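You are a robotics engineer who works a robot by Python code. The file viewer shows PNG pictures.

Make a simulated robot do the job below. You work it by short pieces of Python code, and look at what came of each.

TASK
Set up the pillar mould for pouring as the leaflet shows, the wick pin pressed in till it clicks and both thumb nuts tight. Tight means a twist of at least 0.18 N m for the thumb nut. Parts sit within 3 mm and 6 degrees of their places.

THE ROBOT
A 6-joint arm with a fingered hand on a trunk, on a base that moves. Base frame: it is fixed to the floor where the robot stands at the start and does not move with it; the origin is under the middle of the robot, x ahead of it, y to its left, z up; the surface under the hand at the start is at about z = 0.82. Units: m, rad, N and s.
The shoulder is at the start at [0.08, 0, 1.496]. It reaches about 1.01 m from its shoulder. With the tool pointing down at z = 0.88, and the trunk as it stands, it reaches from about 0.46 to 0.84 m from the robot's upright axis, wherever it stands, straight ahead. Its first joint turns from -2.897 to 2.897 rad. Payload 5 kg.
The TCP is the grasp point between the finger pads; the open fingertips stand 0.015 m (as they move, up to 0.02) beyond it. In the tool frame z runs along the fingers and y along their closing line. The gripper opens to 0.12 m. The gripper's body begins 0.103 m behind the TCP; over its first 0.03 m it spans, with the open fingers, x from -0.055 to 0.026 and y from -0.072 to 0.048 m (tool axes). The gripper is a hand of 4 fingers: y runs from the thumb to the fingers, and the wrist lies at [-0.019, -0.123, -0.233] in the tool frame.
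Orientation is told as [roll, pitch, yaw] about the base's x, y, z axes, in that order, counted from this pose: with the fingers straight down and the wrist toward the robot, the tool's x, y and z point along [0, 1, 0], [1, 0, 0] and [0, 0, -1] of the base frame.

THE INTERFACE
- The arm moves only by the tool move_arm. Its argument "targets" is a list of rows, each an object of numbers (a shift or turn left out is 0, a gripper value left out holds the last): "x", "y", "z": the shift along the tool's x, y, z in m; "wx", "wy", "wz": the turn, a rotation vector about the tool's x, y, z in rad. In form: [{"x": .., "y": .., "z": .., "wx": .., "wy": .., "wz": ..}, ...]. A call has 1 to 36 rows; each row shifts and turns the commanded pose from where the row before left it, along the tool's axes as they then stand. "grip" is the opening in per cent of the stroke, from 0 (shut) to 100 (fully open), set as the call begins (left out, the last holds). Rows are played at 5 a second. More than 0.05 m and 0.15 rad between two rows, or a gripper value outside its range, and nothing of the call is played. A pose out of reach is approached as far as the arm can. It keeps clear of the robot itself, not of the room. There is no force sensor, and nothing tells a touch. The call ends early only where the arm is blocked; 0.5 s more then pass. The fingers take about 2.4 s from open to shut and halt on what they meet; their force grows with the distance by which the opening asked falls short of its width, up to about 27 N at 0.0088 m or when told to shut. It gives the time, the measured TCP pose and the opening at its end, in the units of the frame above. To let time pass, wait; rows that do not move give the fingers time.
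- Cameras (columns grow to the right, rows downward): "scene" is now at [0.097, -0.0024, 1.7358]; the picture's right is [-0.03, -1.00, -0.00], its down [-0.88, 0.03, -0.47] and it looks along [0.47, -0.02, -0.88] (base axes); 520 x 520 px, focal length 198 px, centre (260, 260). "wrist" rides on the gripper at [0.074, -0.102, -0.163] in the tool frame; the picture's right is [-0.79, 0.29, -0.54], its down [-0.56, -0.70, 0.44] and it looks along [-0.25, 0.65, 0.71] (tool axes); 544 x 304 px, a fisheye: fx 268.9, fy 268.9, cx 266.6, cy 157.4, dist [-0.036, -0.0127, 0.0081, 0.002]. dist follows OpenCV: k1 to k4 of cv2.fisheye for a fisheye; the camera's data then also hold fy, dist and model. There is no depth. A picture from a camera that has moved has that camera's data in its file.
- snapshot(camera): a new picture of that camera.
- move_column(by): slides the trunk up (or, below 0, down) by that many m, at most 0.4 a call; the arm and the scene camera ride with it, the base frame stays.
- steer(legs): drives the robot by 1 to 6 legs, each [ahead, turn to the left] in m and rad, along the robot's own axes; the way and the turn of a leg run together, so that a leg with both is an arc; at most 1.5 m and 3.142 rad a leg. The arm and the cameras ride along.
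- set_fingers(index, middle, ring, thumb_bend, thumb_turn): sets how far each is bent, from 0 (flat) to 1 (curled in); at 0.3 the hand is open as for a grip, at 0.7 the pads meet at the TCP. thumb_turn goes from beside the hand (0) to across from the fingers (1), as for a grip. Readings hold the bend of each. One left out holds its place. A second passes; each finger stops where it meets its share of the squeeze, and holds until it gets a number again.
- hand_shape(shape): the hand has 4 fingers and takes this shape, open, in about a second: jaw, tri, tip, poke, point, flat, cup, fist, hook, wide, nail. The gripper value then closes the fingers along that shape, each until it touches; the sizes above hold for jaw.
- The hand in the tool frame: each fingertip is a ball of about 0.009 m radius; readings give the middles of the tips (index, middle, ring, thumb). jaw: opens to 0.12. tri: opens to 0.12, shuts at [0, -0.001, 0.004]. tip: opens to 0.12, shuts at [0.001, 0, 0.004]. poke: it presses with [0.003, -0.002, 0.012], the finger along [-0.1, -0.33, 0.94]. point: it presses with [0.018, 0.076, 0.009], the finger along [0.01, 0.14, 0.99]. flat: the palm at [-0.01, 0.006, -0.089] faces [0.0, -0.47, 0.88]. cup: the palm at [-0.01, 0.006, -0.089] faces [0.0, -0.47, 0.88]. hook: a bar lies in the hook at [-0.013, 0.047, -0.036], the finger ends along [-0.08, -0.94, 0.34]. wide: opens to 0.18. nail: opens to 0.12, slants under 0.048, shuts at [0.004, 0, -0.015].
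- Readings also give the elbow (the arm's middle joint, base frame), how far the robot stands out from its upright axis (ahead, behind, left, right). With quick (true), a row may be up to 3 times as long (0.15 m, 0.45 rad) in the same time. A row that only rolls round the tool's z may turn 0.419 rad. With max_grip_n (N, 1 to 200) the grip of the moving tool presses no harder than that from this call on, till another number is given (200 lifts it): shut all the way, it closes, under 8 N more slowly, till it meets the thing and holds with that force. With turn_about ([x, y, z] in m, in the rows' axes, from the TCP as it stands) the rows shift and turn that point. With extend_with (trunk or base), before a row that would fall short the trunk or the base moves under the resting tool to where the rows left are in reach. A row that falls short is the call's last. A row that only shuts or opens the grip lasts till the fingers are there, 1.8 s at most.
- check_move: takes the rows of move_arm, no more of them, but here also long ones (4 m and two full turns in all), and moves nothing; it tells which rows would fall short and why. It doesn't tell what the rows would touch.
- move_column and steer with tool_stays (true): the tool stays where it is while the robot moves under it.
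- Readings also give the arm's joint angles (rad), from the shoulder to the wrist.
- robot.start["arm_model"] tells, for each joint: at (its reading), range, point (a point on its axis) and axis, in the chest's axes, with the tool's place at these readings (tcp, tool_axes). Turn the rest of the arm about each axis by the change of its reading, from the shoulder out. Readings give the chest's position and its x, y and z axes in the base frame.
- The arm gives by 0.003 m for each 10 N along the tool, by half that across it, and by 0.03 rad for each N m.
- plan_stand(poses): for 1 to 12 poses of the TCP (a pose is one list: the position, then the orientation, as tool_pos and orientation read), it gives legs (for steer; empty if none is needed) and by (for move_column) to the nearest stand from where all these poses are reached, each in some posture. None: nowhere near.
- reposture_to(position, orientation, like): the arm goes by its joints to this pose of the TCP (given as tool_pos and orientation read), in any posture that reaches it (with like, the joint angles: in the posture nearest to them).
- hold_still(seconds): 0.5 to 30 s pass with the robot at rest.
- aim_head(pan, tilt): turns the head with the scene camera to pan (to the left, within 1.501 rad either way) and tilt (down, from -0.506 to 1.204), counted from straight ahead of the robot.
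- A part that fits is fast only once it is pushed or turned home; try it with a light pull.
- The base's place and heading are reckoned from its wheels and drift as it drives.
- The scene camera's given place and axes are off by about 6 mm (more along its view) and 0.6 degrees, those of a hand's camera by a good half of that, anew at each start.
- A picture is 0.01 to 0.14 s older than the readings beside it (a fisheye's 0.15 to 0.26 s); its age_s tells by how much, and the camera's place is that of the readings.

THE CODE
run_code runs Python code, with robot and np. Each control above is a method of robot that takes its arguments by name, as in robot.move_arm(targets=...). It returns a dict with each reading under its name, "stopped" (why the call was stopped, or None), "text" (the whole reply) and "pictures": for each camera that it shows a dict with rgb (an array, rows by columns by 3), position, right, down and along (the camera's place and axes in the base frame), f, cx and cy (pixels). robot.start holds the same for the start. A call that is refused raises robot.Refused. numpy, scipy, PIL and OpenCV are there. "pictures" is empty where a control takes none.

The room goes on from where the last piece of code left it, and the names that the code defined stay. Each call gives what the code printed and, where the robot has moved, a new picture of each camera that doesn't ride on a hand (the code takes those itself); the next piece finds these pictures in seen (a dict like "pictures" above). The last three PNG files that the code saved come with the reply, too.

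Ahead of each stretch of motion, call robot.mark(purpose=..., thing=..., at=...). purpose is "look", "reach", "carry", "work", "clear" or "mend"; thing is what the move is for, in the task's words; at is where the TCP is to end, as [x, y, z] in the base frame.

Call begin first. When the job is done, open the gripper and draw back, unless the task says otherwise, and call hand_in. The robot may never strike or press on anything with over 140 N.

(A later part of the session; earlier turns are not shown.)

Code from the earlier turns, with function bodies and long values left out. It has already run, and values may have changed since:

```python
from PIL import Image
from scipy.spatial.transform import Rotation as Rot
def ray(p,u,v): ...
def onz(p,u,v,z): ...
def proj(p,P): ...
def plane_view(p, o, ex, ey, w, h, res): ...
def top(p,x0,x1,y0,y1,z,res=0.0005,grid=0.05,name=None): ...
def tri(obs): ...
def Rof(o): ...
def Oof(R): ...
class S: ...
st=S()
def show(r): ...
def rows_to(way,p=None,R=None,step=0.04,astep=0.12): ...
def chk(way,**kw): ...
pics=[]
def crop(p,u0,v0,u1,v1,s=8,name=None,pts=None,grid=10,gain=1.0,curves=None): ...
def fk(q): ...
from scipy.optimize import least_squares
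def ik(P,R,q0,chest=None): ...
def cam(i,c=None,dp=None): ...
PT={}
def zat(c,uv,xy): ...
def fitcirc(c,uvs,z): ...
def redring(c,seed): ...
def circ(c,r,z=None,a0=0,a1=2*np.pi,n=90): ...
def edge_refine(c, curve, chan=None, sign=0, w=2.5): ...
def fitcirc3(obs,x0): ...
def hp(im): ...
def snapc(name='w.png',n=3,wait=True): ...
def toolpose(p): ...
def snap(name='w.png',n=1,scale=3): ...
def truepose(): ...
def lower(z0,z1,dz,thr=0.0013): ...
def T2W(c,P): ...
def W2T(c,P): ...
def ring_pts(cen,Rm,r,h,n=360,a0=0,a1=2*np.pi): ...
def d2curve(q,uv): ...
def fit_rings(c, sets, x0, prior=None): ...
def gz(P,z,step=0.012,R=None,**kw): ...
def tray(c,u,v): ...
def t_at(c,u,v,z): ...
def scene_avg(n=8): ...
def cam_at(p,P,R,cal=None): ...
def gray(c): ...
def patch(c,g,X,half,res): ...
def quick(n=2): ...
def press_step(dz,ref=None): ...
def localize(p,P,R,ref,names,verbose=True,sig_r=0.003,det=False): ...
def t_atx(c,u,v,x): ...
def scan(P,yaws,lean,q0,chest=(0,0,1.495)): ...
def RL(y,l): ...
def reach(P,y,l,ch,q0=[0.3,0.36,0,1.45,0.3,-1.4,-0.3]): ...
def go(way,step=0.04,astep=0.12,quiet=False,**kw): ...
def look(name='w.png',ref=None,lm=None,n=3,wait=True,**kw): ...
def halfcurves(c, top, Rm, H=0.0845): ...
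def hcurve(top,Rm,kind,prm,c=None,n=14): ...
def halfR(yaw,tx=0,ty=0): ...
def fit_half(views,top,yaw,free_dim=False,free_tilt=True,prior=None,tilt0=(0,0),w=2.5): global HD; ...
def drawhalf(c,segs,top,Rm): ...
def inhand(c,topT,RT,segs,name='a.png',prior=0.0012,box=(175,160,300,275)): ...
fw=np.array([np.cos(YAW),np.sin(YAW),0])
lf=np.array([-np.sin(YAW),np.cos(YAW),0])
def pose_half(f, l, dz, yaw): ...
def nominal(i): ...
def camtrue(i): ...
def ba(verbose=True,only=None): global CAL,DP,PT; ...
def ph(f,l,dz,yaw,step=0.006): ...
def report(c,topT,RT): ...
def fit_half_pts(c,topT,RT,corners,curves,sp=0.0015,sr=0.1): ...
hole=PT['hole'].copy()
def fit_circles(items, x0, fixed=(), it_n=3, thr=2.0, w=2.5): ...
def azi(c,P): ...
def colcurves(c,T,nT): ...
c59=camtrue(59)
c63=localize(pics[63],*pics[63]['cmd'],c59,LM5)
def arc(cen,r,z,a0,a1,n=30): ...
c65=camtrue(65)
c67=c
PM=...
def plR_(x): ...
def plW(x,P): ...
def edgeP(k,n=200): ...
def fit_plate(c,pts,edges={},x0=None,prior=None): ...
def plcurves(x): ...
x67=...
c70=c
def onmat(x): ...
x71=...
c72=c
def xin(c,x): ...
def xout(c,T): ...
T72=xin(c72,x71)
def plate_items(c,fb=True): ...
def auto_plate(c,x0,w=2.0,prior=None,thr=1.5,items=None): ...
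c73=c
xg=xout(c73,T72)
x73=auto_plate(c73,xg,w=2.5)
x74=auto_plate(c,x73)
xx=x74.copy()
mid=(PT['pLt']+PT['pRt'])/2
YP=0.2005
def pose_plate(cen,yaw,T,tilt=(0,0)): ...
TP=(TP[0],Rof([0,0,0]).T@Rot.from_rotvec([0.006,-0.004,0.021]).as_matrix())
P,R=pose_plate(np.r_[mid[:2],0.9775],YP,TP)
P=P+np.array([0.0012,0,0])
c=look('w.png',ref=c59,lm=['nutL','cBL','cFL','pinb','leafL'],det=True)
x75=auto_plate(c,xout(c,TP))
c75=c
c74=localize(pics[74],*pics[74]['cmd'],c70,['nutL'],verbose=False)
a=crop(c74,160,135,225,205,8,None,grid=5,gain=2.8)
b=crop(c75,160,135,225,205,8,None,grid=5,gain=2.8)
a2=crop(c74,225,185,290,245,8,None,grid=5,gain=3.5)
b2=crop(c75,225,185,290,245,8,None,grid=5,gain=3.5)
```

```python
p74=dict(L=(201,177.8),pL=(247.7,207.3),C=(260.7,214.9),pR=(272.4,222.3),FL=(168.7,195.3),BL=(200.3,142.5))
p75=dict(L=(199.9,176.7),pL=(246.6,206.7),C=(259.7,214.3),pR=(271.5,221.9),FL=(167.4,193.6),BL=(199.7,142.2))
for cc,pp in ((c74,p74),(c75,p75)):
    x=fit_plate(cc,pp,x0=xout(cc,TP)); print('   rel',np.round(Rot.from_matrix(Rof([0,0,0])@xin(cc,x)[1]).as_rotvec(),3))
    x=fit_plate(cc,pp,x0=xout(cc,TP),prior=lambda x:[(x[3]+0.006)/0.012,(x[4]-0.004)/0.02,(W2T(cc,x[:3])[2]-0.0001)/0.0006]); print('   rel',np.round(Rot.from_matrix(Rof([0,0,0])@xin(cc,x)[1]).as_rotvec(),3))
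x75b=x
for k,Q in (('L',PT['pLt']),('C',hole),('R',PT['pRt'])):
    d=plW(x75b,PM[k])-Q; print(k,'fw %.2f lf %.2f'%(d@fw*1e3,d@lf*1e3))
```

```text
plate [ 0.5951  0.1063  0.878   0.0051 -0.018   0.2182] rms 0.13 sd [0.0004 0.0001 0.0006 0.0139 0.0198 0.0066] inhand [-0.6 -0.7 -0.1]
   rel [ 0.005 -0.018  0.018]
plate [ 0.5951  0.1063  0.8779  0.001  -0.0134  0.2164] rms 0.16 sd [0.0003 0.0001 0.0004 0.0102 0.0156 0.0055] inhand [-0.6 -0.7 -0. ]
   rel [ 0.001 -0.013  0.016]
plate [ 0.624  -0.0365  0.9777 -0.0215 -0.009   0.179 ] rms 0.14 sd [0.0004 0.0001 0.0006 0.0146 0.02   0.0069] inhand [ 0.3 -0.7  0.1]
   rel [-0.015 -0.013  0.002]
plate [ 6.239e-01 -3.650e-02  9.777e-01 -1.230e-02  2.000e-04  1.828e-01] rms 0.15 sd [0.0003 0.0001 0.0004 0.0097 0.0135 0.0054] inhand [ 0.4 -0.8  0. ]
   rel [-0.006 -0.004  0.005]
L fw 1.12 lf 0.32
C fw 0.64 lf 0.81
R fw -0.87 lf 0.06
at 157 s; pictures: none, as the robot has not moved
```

```python
def move_plate(c,x,cen,yaw,tilt=(0,0)):
    # commanded pose that takes the plate from x to the wanted pose
    dR=plR_(np.r_[0,0,0,tilt,yaw])@plR_(x).T
    Pn=np.asarray(cen)+dR@(c['tool_pos']-x[:3])
    return st.p+(Pn-c['tool_pos']), dR@st.R
xa=x75b.copy(); xa[3]=-0.014; xa[5]=0.1815
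P,R=move_plate(c75,xa,np.r_[mid[:2],0.9677],YP)
Ta=xin(c75,xa)
r=go([(np.r_[P[:2],P[2]+0.006],R),(P,R,0.002)])
c=look('w.png',ref=c75,lm=['nutL','cBL','cFL','pinb'],det=True)
xg=xout(c,Ta); print(np.round(xg,4))
x76=auto_plate(c,xg)
def postc(Q): return [circ(Q,0.003,n=24)]
a=crop(c,160,135,225,205,8,None,grid=5,gain=2.2,curves=plcurves(xg)+postc(PT['pLt']));a0=crop(c,160,135,225,205,8,None,grid=5,gain=2.2)
b=crop(c,225,185,290,245,8,None,grid=5,gain=3,curves=plcurves(xg),pts=[np.r_[hole[:2],0.965]]); b0=crop(c,225,185,290,245,8,None,grid=5,gain=3)
Image.fromarray(np.vstack([np.hstack([a,a0]),np.hstack([b,b0])])).save('a.png'); print(st.r['fingertips'])
```

```text
t 158.3 pos [0.6236, -0.0367, 0.967] ori [0.004, 0.007, 0.193] w 0.0445 stop None 
  q [0.164, 0.339, 0.0, 1.688, 0.215, -1.422, -0.319] bend [0.55, 0.55, 1.0, 0.55, 1.0] chest [-0.0574, 0.0001, 1.4565]
  err mm [-2.   0.2 -0.3] ang [-0.005  0.002 -0.006]
pic 76
  loc n=4 dP mm [-0.79 -1.2  -0.49] dR [-0.9  0.1 -1.6] rms px 0.17 ['nutL', 'cBL', 'cFL', 'pinb']
[ 6.239e-01 -3.790e-02  9.668e-01 -2.000e-04  4.000e-04  2.011e-01]
plate [ 6.235e-01 -3.790e-02  9.676e-01 -1.950e-02  3.000e-04  1.927e-01] rms 0.28 n 150 inhand [ 0.5 -1.2 -0.8] [-0.027 -0.004 -0.004]
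[[0.0102, 0.0321, 0.0052], [-0.0109, 0.0309, 0.0045], [-0.0333, -0.0055, -0.0776], [0.0007, -0.0332, 0.0037]]
at 159 s; pictures: scene, w.png, a.png
```

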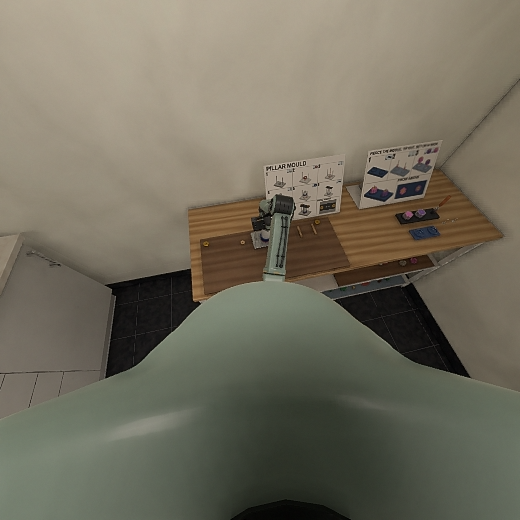

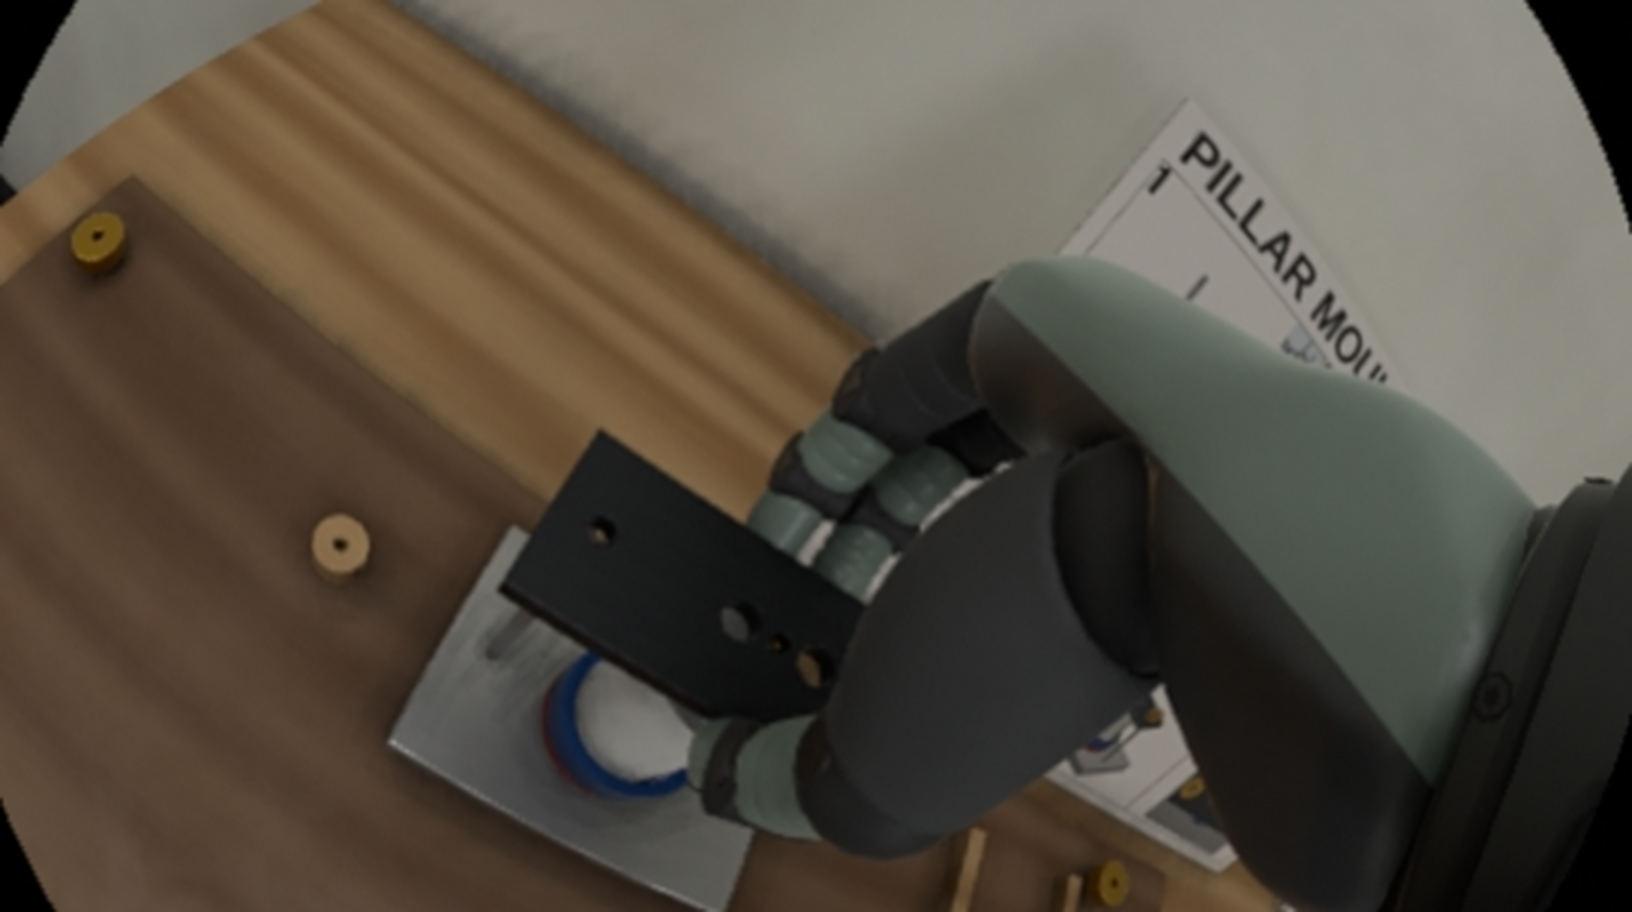

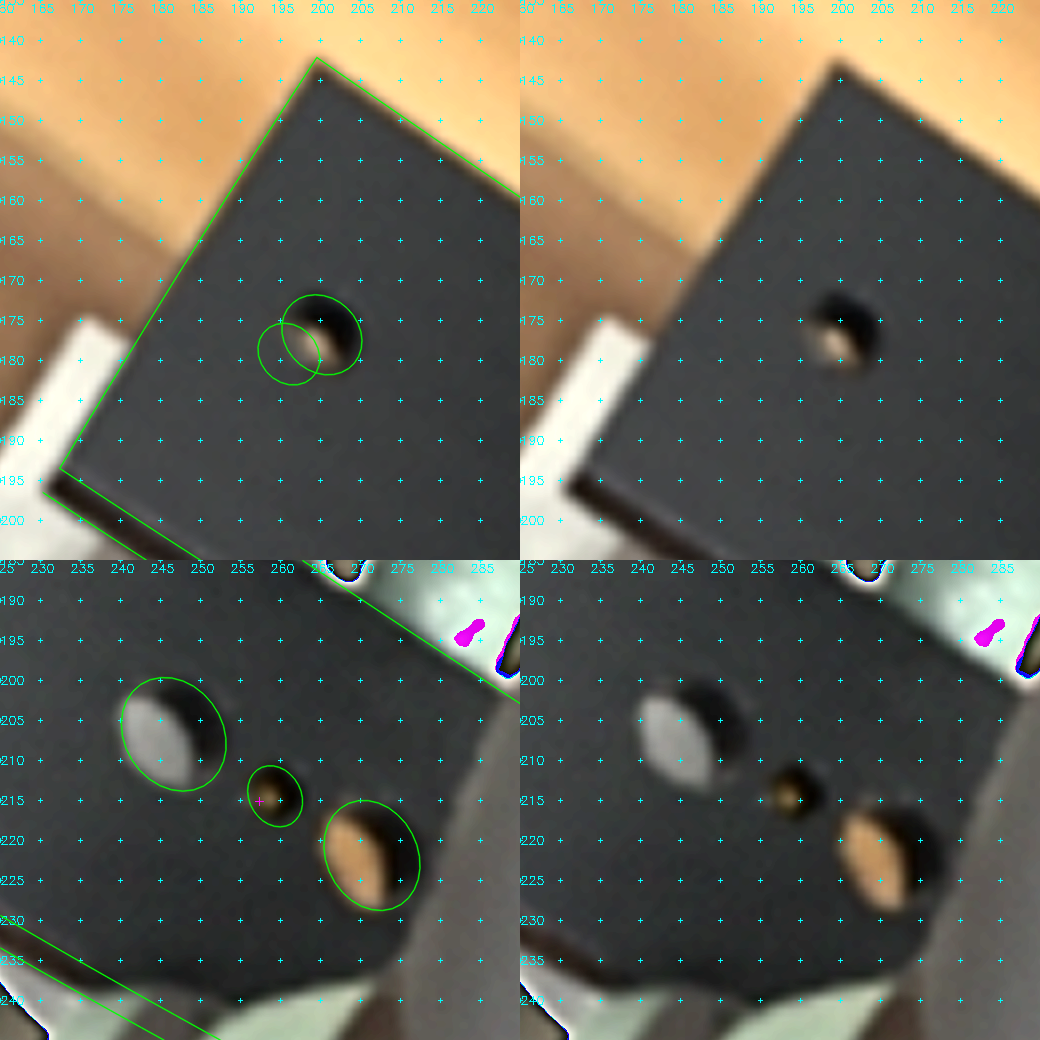

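```python
c76=c
P=st.p+np.array([-0.0002,0.0006,0]); R=Rot.from_rotvec([0,0,0.003]).as_matrix()@st.R
r=go([(P,R),(P-[0,0,0.006],None,0.0015)])
c=look('w.png',ref=c75,lm=['nutL','cBL','cFL','pinb'],det=True)
xg=xout(c,Ta); print(np.round(xg,4))
x77=auto_plate(c,xg)
def platepic(c,xg):
    a=crop(c,160,135,225,205,8,None,grid=5,gain=2.2,curves=plcurves(xg)+postc(PT['pLt']));a0=crop(c,160,135,225,205,8,None,grid=5,gain=2.2)
    b=crop(c,225,185,290,245,8,None,grid=5,gain=3.,curves=plcurves(xg),pts=[np.r_[hole[:2],0.965]]); b0=crop(c,225,185,290,245,8,None,grid=5,gain=3.)
    Image.fromarray(np.vstack([np.hstack([a,a0]),np.hstack([b,b0])])).save('a.png'); print(st.r['fingertips'])
platepic(c,xg)
```

```text
t 160.2 pos [0.6238, -0.0352, 0.9609] ori [0.01, 0.006, 0.201] w 0.0454 stop None 
  q [0.166, 0.335, 0.0, 1.672, 0.227, -1.407, -0.328] bend [0.55, 0.55, 1.0, 0.54, 1.0] chest [-0.0576, 0.0001, 1.4565]
  err mm [-1.6  1.1 -0.4] ang [ 0.002  0.003 -0.001]
pic 77
  loc n=4 dP mm [-1.03  0.25  1.94] dR [-0.   0.7 -0.9] rms px 0.35 ['nutL', 'cBL', 'cFL', 'pinb']
[ 6.235e-01 -3.590e-02  9.632e-01  8.000e-04  8.000e-04  2.048e-01]
plate [ 6.227e-01 -3.610e-02  9.644e-01 -2.500e-02  9.000e-04  2.063e-01] rms 0.36 n 154 inhand [ 0.3 -1.6 -1.2] [-0.033 -0.004  0.006]
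[[0.0119, 0.0308, 0.0052], [-0.0118, 0.0313, 0.0042], [-0.0333, -0.0055, -0.0776], [-0.0001, -0.033, 0.0035]]
at 161 s; pictures: scene, w.png, a.png
```

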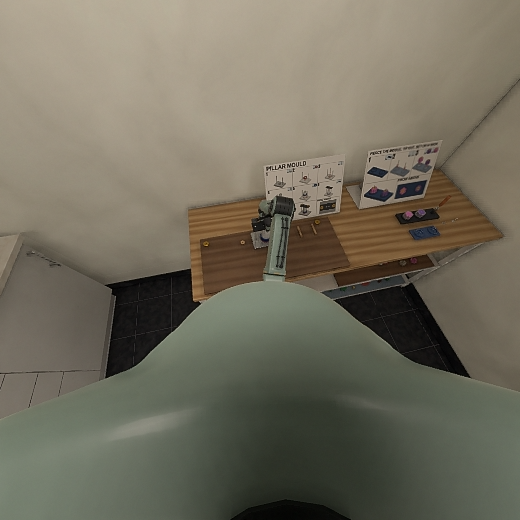

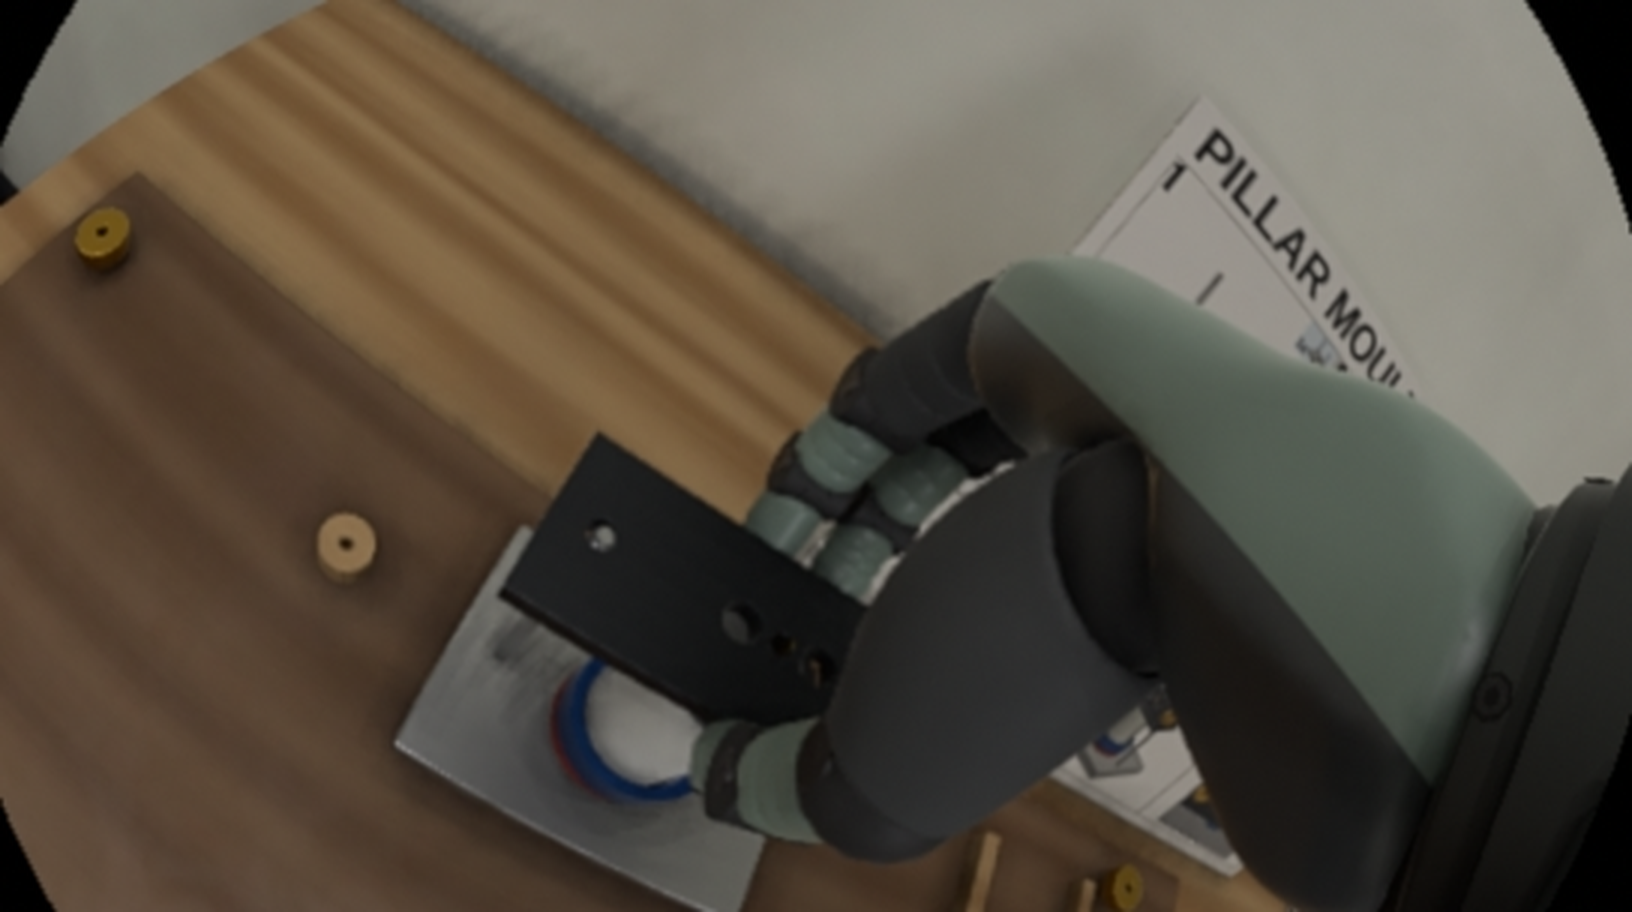

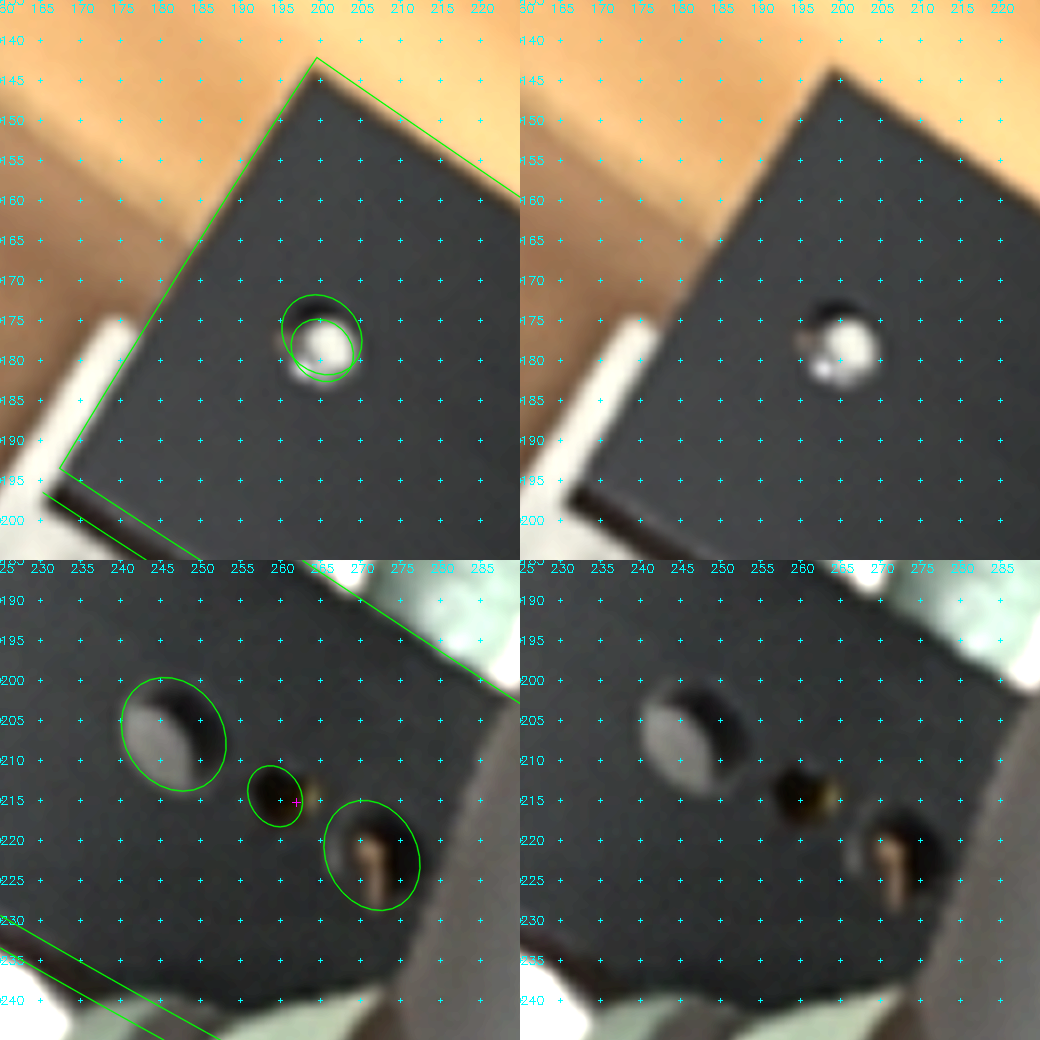

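```python
c77=localize(pics[77],*pics[77]['cmd'],c75,['nutL','cFL','pinb'],det=True)
P=st.p-0.0007*lf
r=go([(P-[0,0,0.001],None),(P-[0,0,0.005],None,0.002)])
c=look('w.png',ref=c75,lm=['nutL','cFL','pinb'],det=True)
xg=xout(c,Ta); print(np.round(xg,4))
x78=auto_plate(c,xg,items=plate_items(c)[:2]+plate_items(c)[3:5]+plate_items(c)[6:])
platepic(c,xg)
```

```text
loc n=3 dP mm [-0.82  0.57  1.51] dR [0.4 0.1 0.5] rms px 0.04 ['nutL', 'cFL', 'pinb']
t 161.6 pos [0.6237, -0.0342, 0.9541] ori [0.01, 0.006, 0.202] w 0.0444 stop None 
  q [0.168, 0.33, 0.0, 1.663, 0.23, -1.393, -0.333] bend [0.55, 0.55, 1.0, 0.55, 1.0] chest [-0.0576, 0.0002, 1.4565]
  err mm [-1.8  2.8 -2.2] ang [0.002 0.003 0.   ]
pic 78
  loc n=3 dP mm [-1.37  0.55  1.16] dR [0.4 0.2 1.4] rms px 0.09 ['nutL', 'cFL', 'pinb']
[ 6.233e-01 -3.630e-02  9.574e-01  1.000e-03  3.000e-04  2.071e-01]
plate [ 0.622  -0.0361  0.9587 -0.0164 -0.004   0.1953] rms 0.34 n 114 inhand [ 0.8 -2.  -1.2] [-0.025 -0.008 -0.008]
[[0.0119, 0.0308, 0.0052], [-0.0118, 0.0313, 0.0042], [-0.0333, -0.0055, -0.0776], [0.0006, -0.0337, 0.0041]]
at 162 s; pictures: scene, w.png, a.png
```

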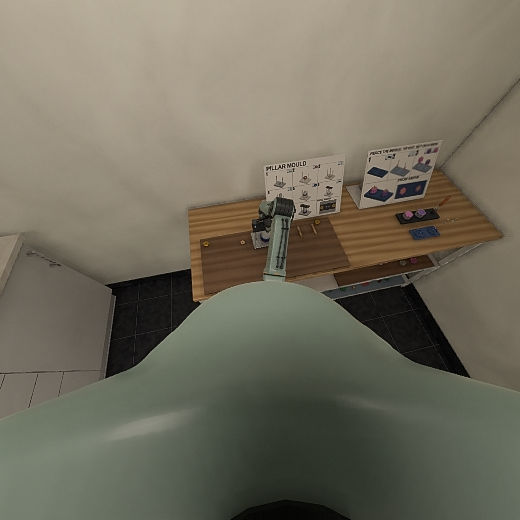

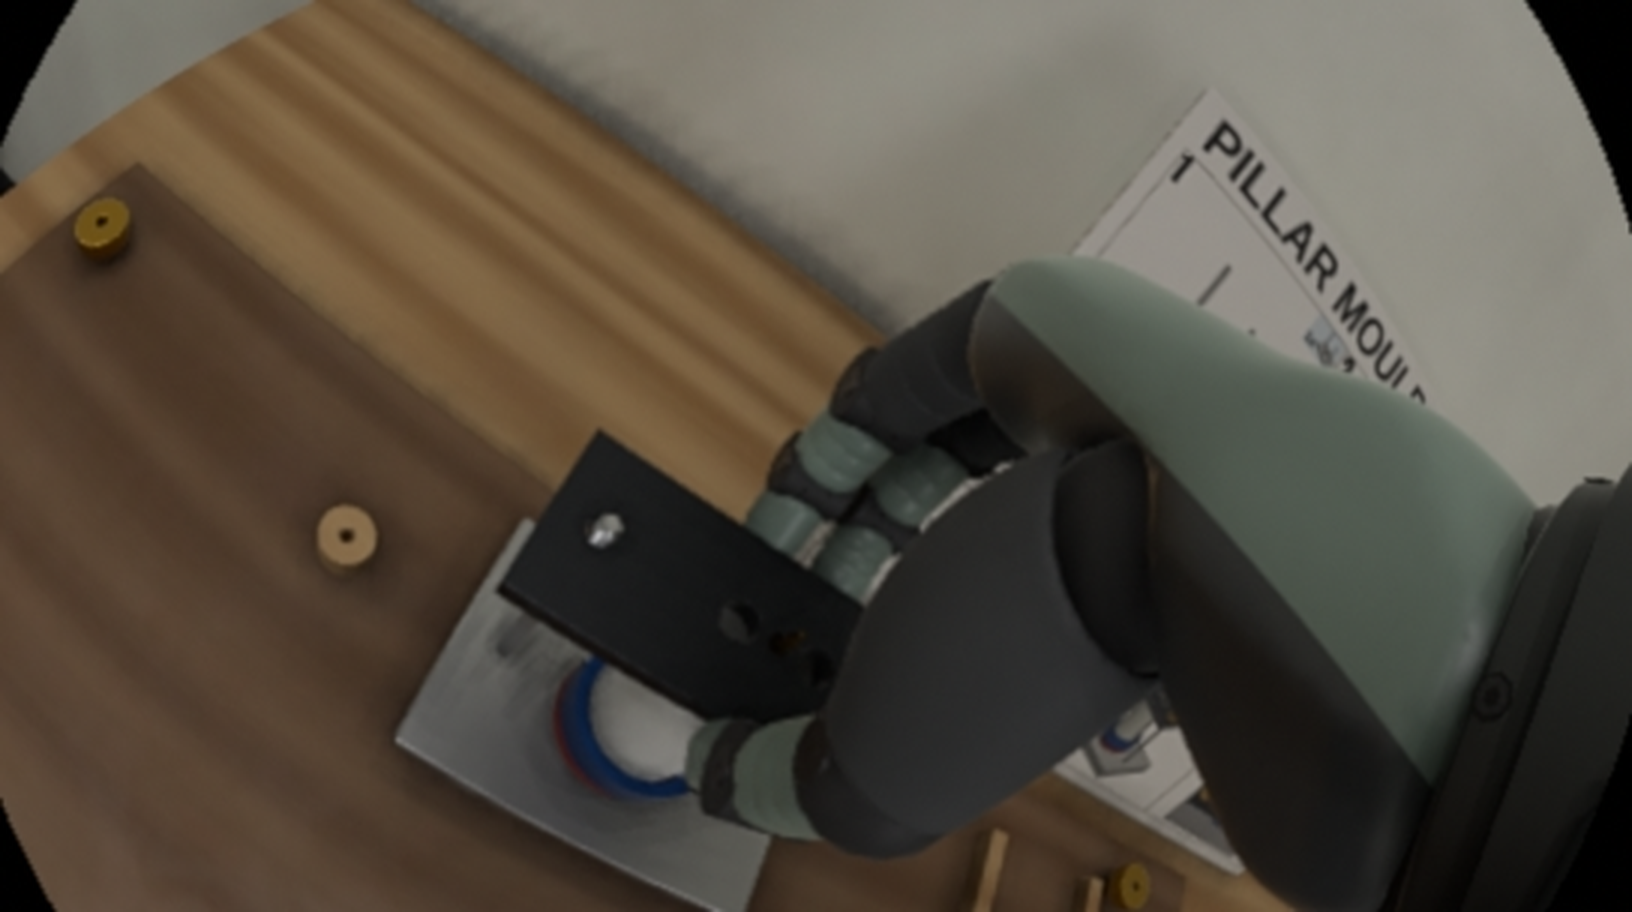

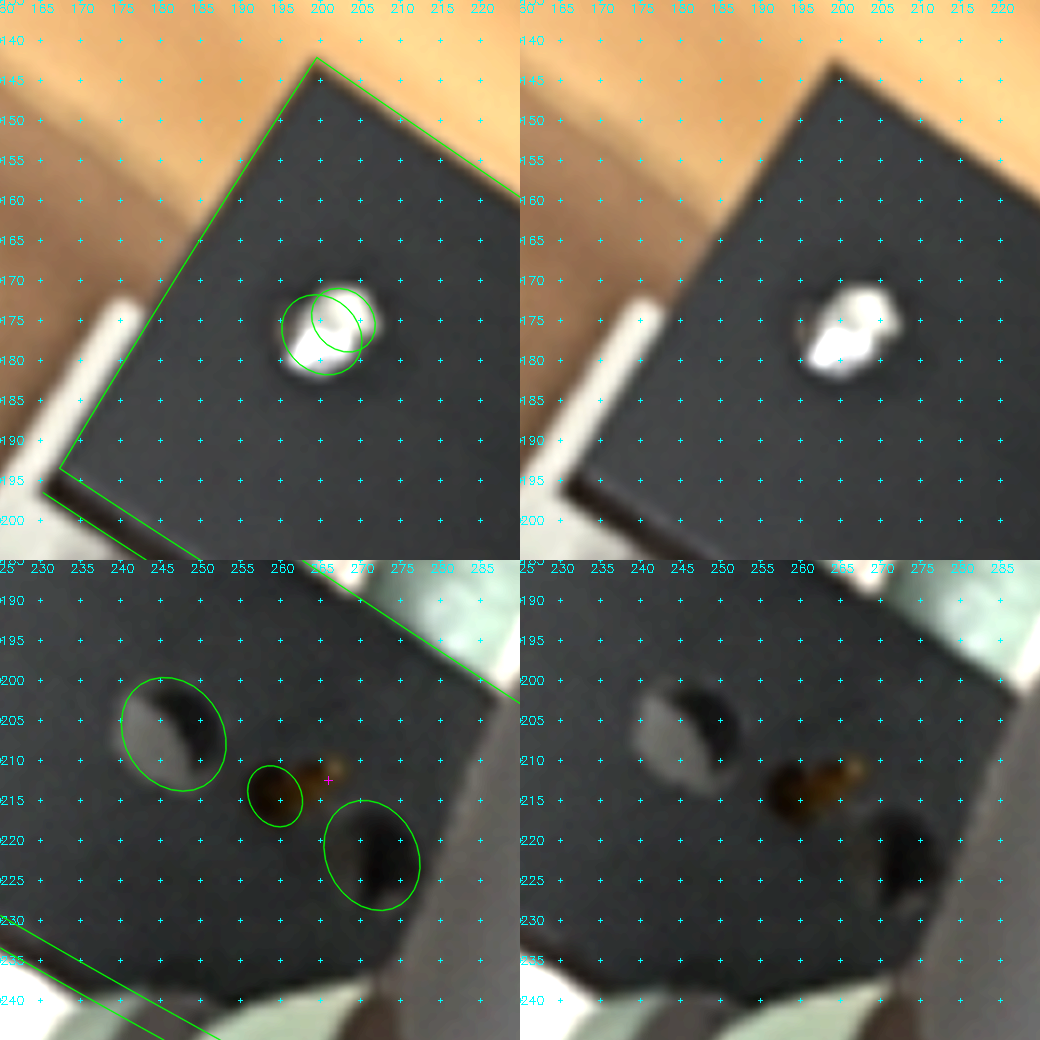

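```python
P=st.p-0.0004*lf+0.0004*fw; P[2]=0.9447
r=go([(P,None)],step=0.003)
c=look('w.png',ref=c75,lm=['nutL','cFL','pinb'],det=True)
xg=xout(c,Ta); print(np.round(xg,4))
x79=auto_plate(c,xg,items=plate_items(c)[:2]+plate_items(c)[3:4]+plate_items(c)[6:])
platepic(c,xg)
```

```text
t 163.1 pos [0.6245, -0.0364, 0.9477] ori [0.012, 0.002, 0.201] w 0.0444 stop None 
  q [0.169, 0.325, 0.0, 1.644, 0.232, -1.367, -0.342] bend [0.55, 0.55, 1.0, 0.55, 1.0] chest [-0.0593, 0.0006, 1.4576]
  err mm [-1.5  0.9  3. ] ang [ 0.004 -0.001 -0.001]
pic 79
  loc n=3 dP mm [-0.69 -0.1   4.47] dR [1.1 0.3 1.2] rms px 0.14 ['nutL', 'cFL', 'pinb']
[ 6.244e-01 -3.720e-02  9.491e-01  1.700e-03  2.000e-04  2.069e-01]
plate [ 6.239e-01 -3.700e-02  9.501e-01 -7.000e-04 -8.300e-03  1.986e-01] rms 0.23 n 94 inhand [ 0.7 -1.2 -1. ] [-0.01  -0.012 -0.004]
[[0.0119, 0.0308, 0.0052], [-0.0118, 0.0313, 0.0042], [-0.0333, -0.0055, -0.0776], [0.0006, -0.0337, 0.0041]]
at 164 s; pictures: scene, w.png, a.png
```

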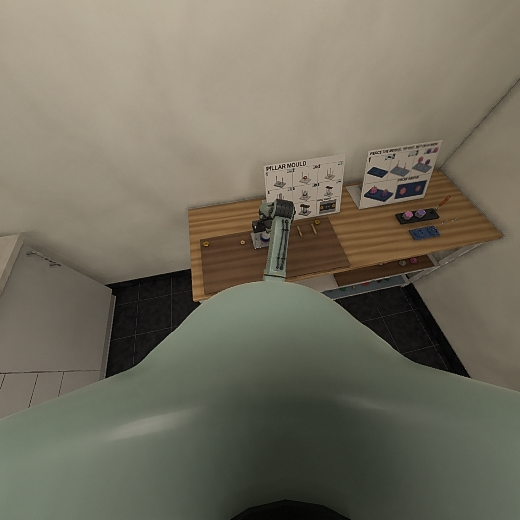

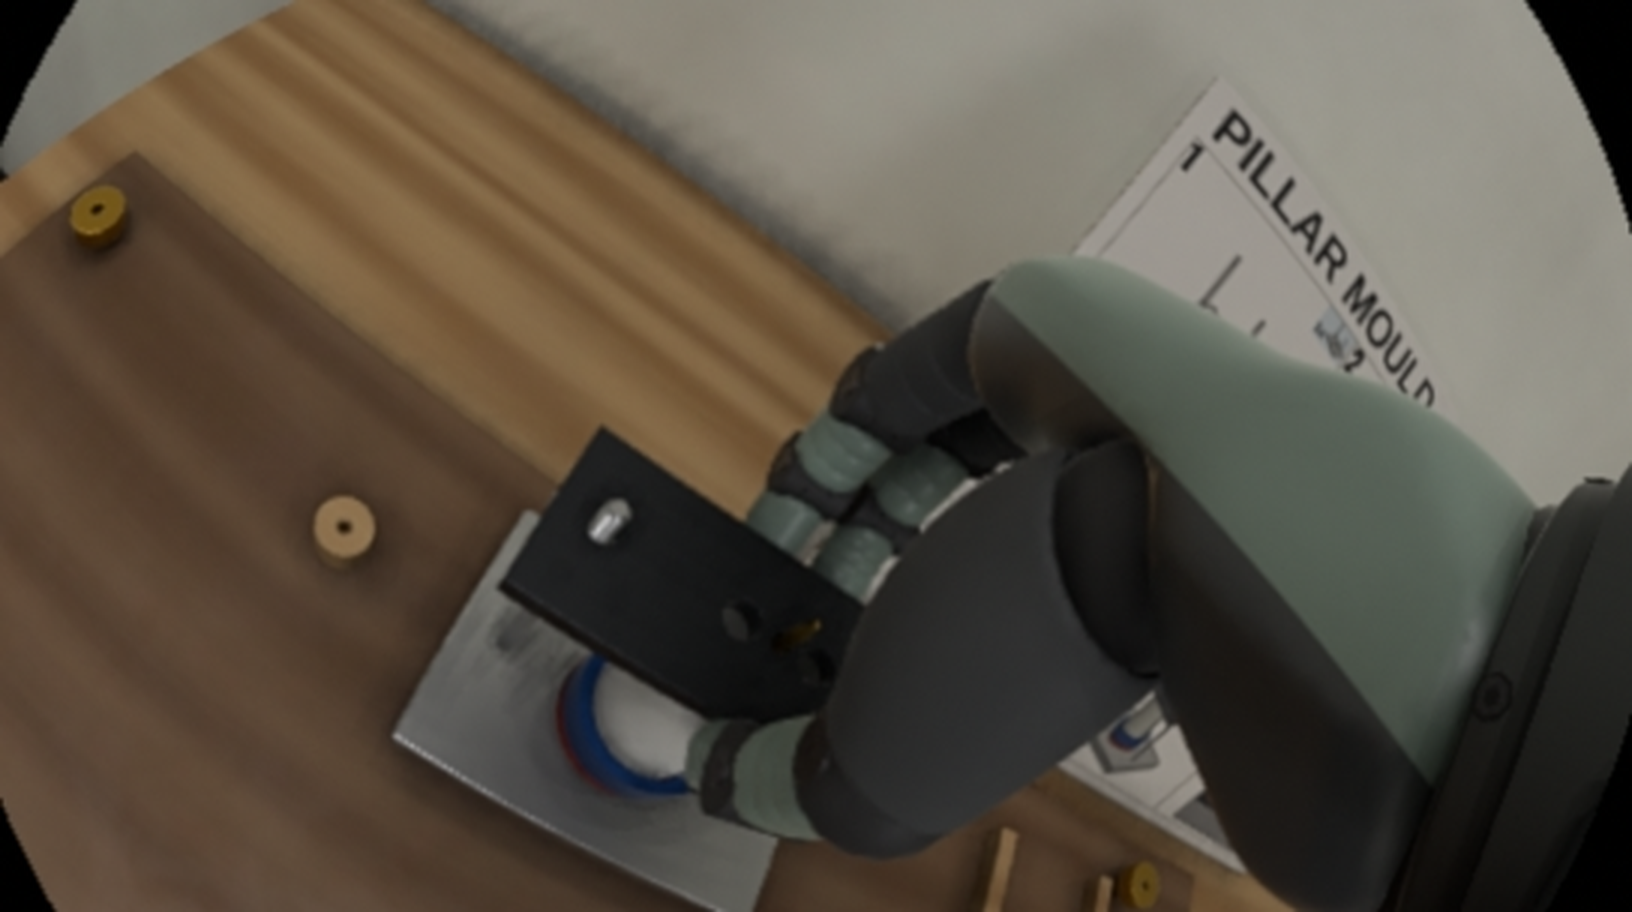

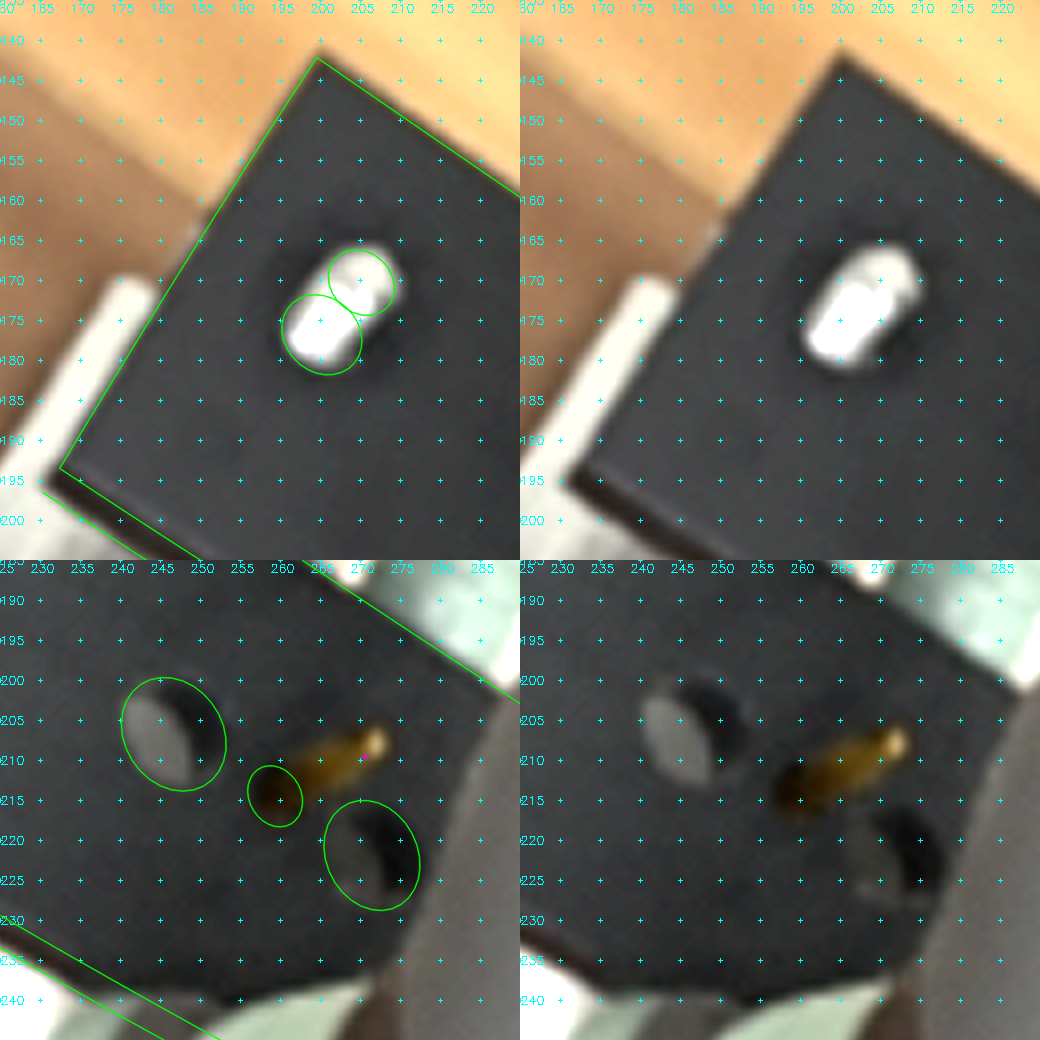

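```python
nL=PT['nutL']
ims=[]
for cc in (c70,c72,c74):
    q=proj(cc,nL).astype(int); ims.append(crop(cc,q[0]-22,q[1]-20,q[0]+22,q[1]+30,10,None,grid=0,gain=1.7,curves=[circ(nL,0.014),circ(nL,0.003),circ(nL,0.014,0.833,2.5,5.6)]))
Image.fromarray(np.hstack(ims)).save('a.png')
ch=np.array(st.r['chest position'])
for nm_,Q in (('nutL',(0.5974,0.2724,0.848)),('pL',(0.6133,0.0142,0.965)),('pR',(0.6342,-0.0876,0.965)),('nutR',(0.7219,-0.3238,0.849))):
    for dz in (0,0.1,-0.1):
        print(nm_,dz,[(y,reach(Q,y,0,ch+[0,0,dz])) for y in (-2.2,-1.9,-1.6,-1,0,1,1.6,1.9,2.2,2.5)])
```

```text
nutL 0 [(-2.2, 'X59'), (-1.9, 'X44'), (-1.6, 'X24'), (-1, 'ok0.50/j5'), (0, 'ok0.91/j5'), (1, 'ok0.87/j5'), (1.6, 'ok0.68/j5'), (1.9, 'X3'), (2.2, 'X26'), (2.5, 'X46')]
nutL 0.1 [(-2.2, 'X98'), (-1.9, 'X84'), (-1.6, 'X65'), (-1, 'X21'), (0, 'ok0.88/j3'), (1, 'ok0.67/j3'), (1.6, 'X24'), (1.9, 'X46'), (2.2, 'X67'), (2.5, 'X85')]
nutL -0.1 [(-2.2, 'X29'), (-1.9, 'X12'), (-1.6, 'ok0.14/j5'), (-1, 'ok0.24/j5'), (0, 'ok0.64/j5'), (1, 'ok0.62/j5'), (1.6, 'ok0.42/j5'), (1.9, 'ok0.33/j5'), (2.2, 'ok0.31/j5'), (2.5, 'X14')]
pL 0 [(-2.2, 'X21'), (-1.9, 'X14'), (-1.6, 'ok0.05/j5'), (-1, 'ok0.31/j5'), (0, 'ok0.61/j5'), (1, 'ok0.36/j5'), (1.6, 'ok0.14/j5'), (1.9, 'ok0.06/j5'), (2.2, 'ok0.02/j5'), (2.5, 'ok0.10/j5')]
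pL 0.1 [(-2.2, 'X1'), (-1.9, 'ok0.21/j5'), (-1.6, 'ok0.28/j5'), (-1, 'ok0.54/j5'), (0, 'ok0.89/j5'), (1, 'ok0.59/j5'), (1.6, 'ok0.39/j5'), (1.9, 'ok0.28/j3'), (2.2, 'X16'), (2.5, 'X29')]
pL -0.1 [(-2.2, 'X51'), (-1.9, 'X72'), (-1.6, 'X40'), (-1, 'ok0.11/j5'), (0, 'ok0.34/j5'), (1, 'ok0.16/j5'), (1.6, 'X13'), (1.9, 'X39'), (2.2, 'X35'), (2.5, 'X19')]
pR 0 [(-2.2, 'ok0.00/j5'), (-1.9, 'ok0.06/j5'), (-1.6, 'ok0.17/j5'), (-1, 'ok0.42/j5'), (0, 'ok0.63/j5'), (1, 'ok0.35/j5'), (1.6, 'ok0.18/j5'), (1.9, 'ok0.19/j5'), (2.2, 'X13'), (2.5, 'X23')]
pR 0.1 [(-2.2, 'X7'), (-1.9, 'ok0.33/j5'), (-1.6, 'ok0.39/j5'), (-1, 'ok0.66/j5'), (0, 'ok0.91/j5'), (1, 'ok0.58/j5'), (1.6, 'X7'), (1.9, 'X27'), (2.2, 'X42'), (2.5, 'X52')]
pR -0.1 [(-2.2, 'X44'), (-1.9, 'X40'), (-1.6, 'X6'), (-1, 'ok0.21/j5'), (0, 'ok0.38/j5'), (1, 'ok0.16/j5'), (1.6, 'X9'), (1.9, 'X17'), (2.2, 'X7'), (2.5, 'X3')]
nutR 0 [(-2.2, 'X94'), (-1.9, 'X70'), (-1.6, 'X46'), (-1, 'X7'), (0, 'X17'), (1, 'X93'), (1.6, 'X136'), (1.9, 'X152'), (2.2, 'X162'), (2.5, 'X166')]
nutR 0.1 [(-2.2, 'X134'), (-1.9, 'X112'), (-1.6, 'X91'), (-1, 'X57'), (0, 'X65'), (1, 'X133'), (1.6, 'X172'), (1.9, 'X187'), (2.2, 'X197'), (2.5, 'X201')]
nutR -0.1 [(-2.2, 'X63'), (-1.9, 'X37'), (-1.6, 'X11'), (-1, 'ok0.79/j3'), (0, 'ok0.68/j3'), (1, 'X61'), (1.6, 'X108'), (1.9, 'X125'), (2.2, 'X136'), (2.5, 'X140')]
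at 164 s; pictures: a.png
```

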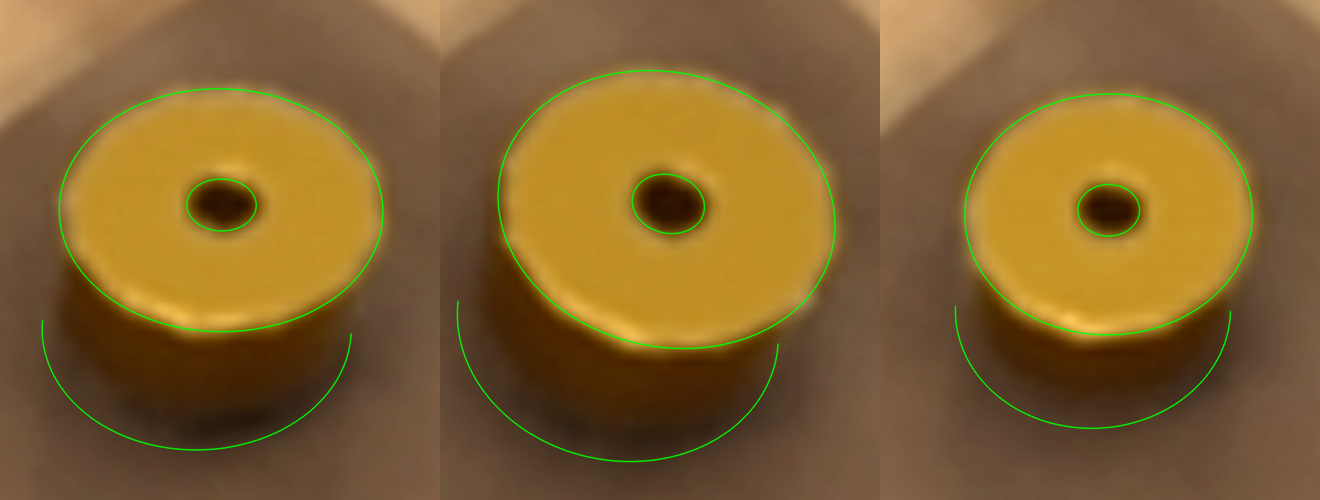

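```python
X,e=tri([(c59,1158/3,130/3),(c63,1308/3,8/3),(c65,1477/3,174/3),(c74,1489/3,236/3),(c70,1535/3,196/3)])[:2]
print('leaflet top-left',np.round(X,3),e, 'bottom-left',PT['leafL'])
Xr=onz(c59,1196/3,879/3,0.826); print('bottom right',Xr)
# hand extents in the swing about the right post
lfdir=Xr-PT['leafL']; nrm=np.cross(lfdir,X-PT['leafL']); nrm/=np.linalg.norm(nrm); nrm*=-np.sign(nrm[0]); print(nrm)
for y in (-2.2,-1.9,-1.6,-1,0,1,1.6,1.9,2.2):
    R=Rof([0,0,y]); Q=np.array([0.6342,-0.0876,0.962])
    print(y,[round(float((Q+R@np.array(t)-PT['leafL'])@nrm-rr),3) for t,rr in (((0.074,-0.102,-0.163),0.03),((-0.019,-0.123,-0.233),0.06),((0,0.06,-0.05),0.02),((-0.05,0.04,-0.07),0.02))])
```

```text
leaflet top-left [ 0.877 -0.032  1.087] [array([ 0.01, -0.02]), array([ 0.05, -0.13]), array([0.15, 0.26]), array([-0.64, -0.58]), array([0.41, 0.39])] bottom-left [ 0.72760584 -0.05952419  0.82593172]
bottom right [ 0.81001266 -0.48045727  0.826     ]
[-0.84784186 -0.16590181  0.50362762]
-2.2 [0.096, 0.143, 0.196, 0.222]
-1.9 [0.105, 0.171, 0.183, 0.222]
-1.6 [0.123, 0.202, 0.169, 0.217]
-1 [0.178, 0.264, 0.138, 0.195]
0 [0.279, 0.317, 0.107, 0.142]
1 [0.312, 0.271, 0.122, 0.113]
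1.6 [0.282, 0.211, 0.149, 0.119]
1.9 [0.256, 0.179, 0.165, 0.13]
2.2 [0.225, 0.15, 0.179, 0.143]
at 164 s; pictures: none, as the robot has not moved
```

```python
robot.mark(purpose='clear',thing='top plate',at=[float(st.p[0]),float(st.p[1]),0.995])
r=go([(st.p+[0,0,0.003],None),(st.p+[0,0,0.003],None)],grip=52,max_grip_n=200)
r=go([(np.r_[st.p[:2],0.995],Rof([0,0,0.2]))],step=0.025)
c=look('w.png',ref=c59,lm=['nutL','cFL','pinb','cBL'],det=True); c80=c
xg=np.r_[mid[:2],0.948,0,0,0.2]
x80=auto_plate(c,xg,items=[plate_items(c)[i] for i in (0,1,3,6)])
crop(c,120,155,310,304,6,'a.png',grid=10,gain=2.,curves=plcurves(xg),pts=[PT[k] for k in ['pLt','pRt','cFL','cBL','pinb']]+[np.r_[hole[:2],0.965]]);
```

```text
t 164.5 pos [0.6245, -0.0364, 0.9475] ori [0.014, 0.006, 0.202] w 0.0512 stop None 
  q [0.169, 0.326, 0.0, 1.644, 0.232, -1.372, -0.34] bend [0.53, 0.53, 1.0, 0.53, 1.0] chest [-0.0588, 0.0006, 1.4575]
  err mm [-1.5  0.9 -0.2] ang [0.005 0.003 0.   ]
t 165.6 pos [0.6252, -0.0351, 0.9947] ori [0.002, 0.005, 0.201] w 0.0619 stop None 
  q [0.164, 0.365, 0.0, 1.733, 0.216, -1.492, -0.312] bend [0.49, 0.5, 0.95, 0.49, 1.0] chest [-0.0582, 0.0001, 1.4572]
  err mm [-0.8  2.2 -0.3] ang [0.001 0.005 0.001]
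pic 80
  loc n=4 dP mm [-2.97  0.66  1.05] dR [-0.7  0.1  0.6] rms px 0.22 ['nutL', 'cFL', 'pinb', 'cBL']
plate [ 0.6221 -0.0373  0.9515 -0.0022 -0.0123  0.1943] rms 0.20 n 83 inhand [-0.4 -1.  44.5] [-0.002 -0.013 -0.006]
at 166 s; pictures: scene, w.png, a.png
```

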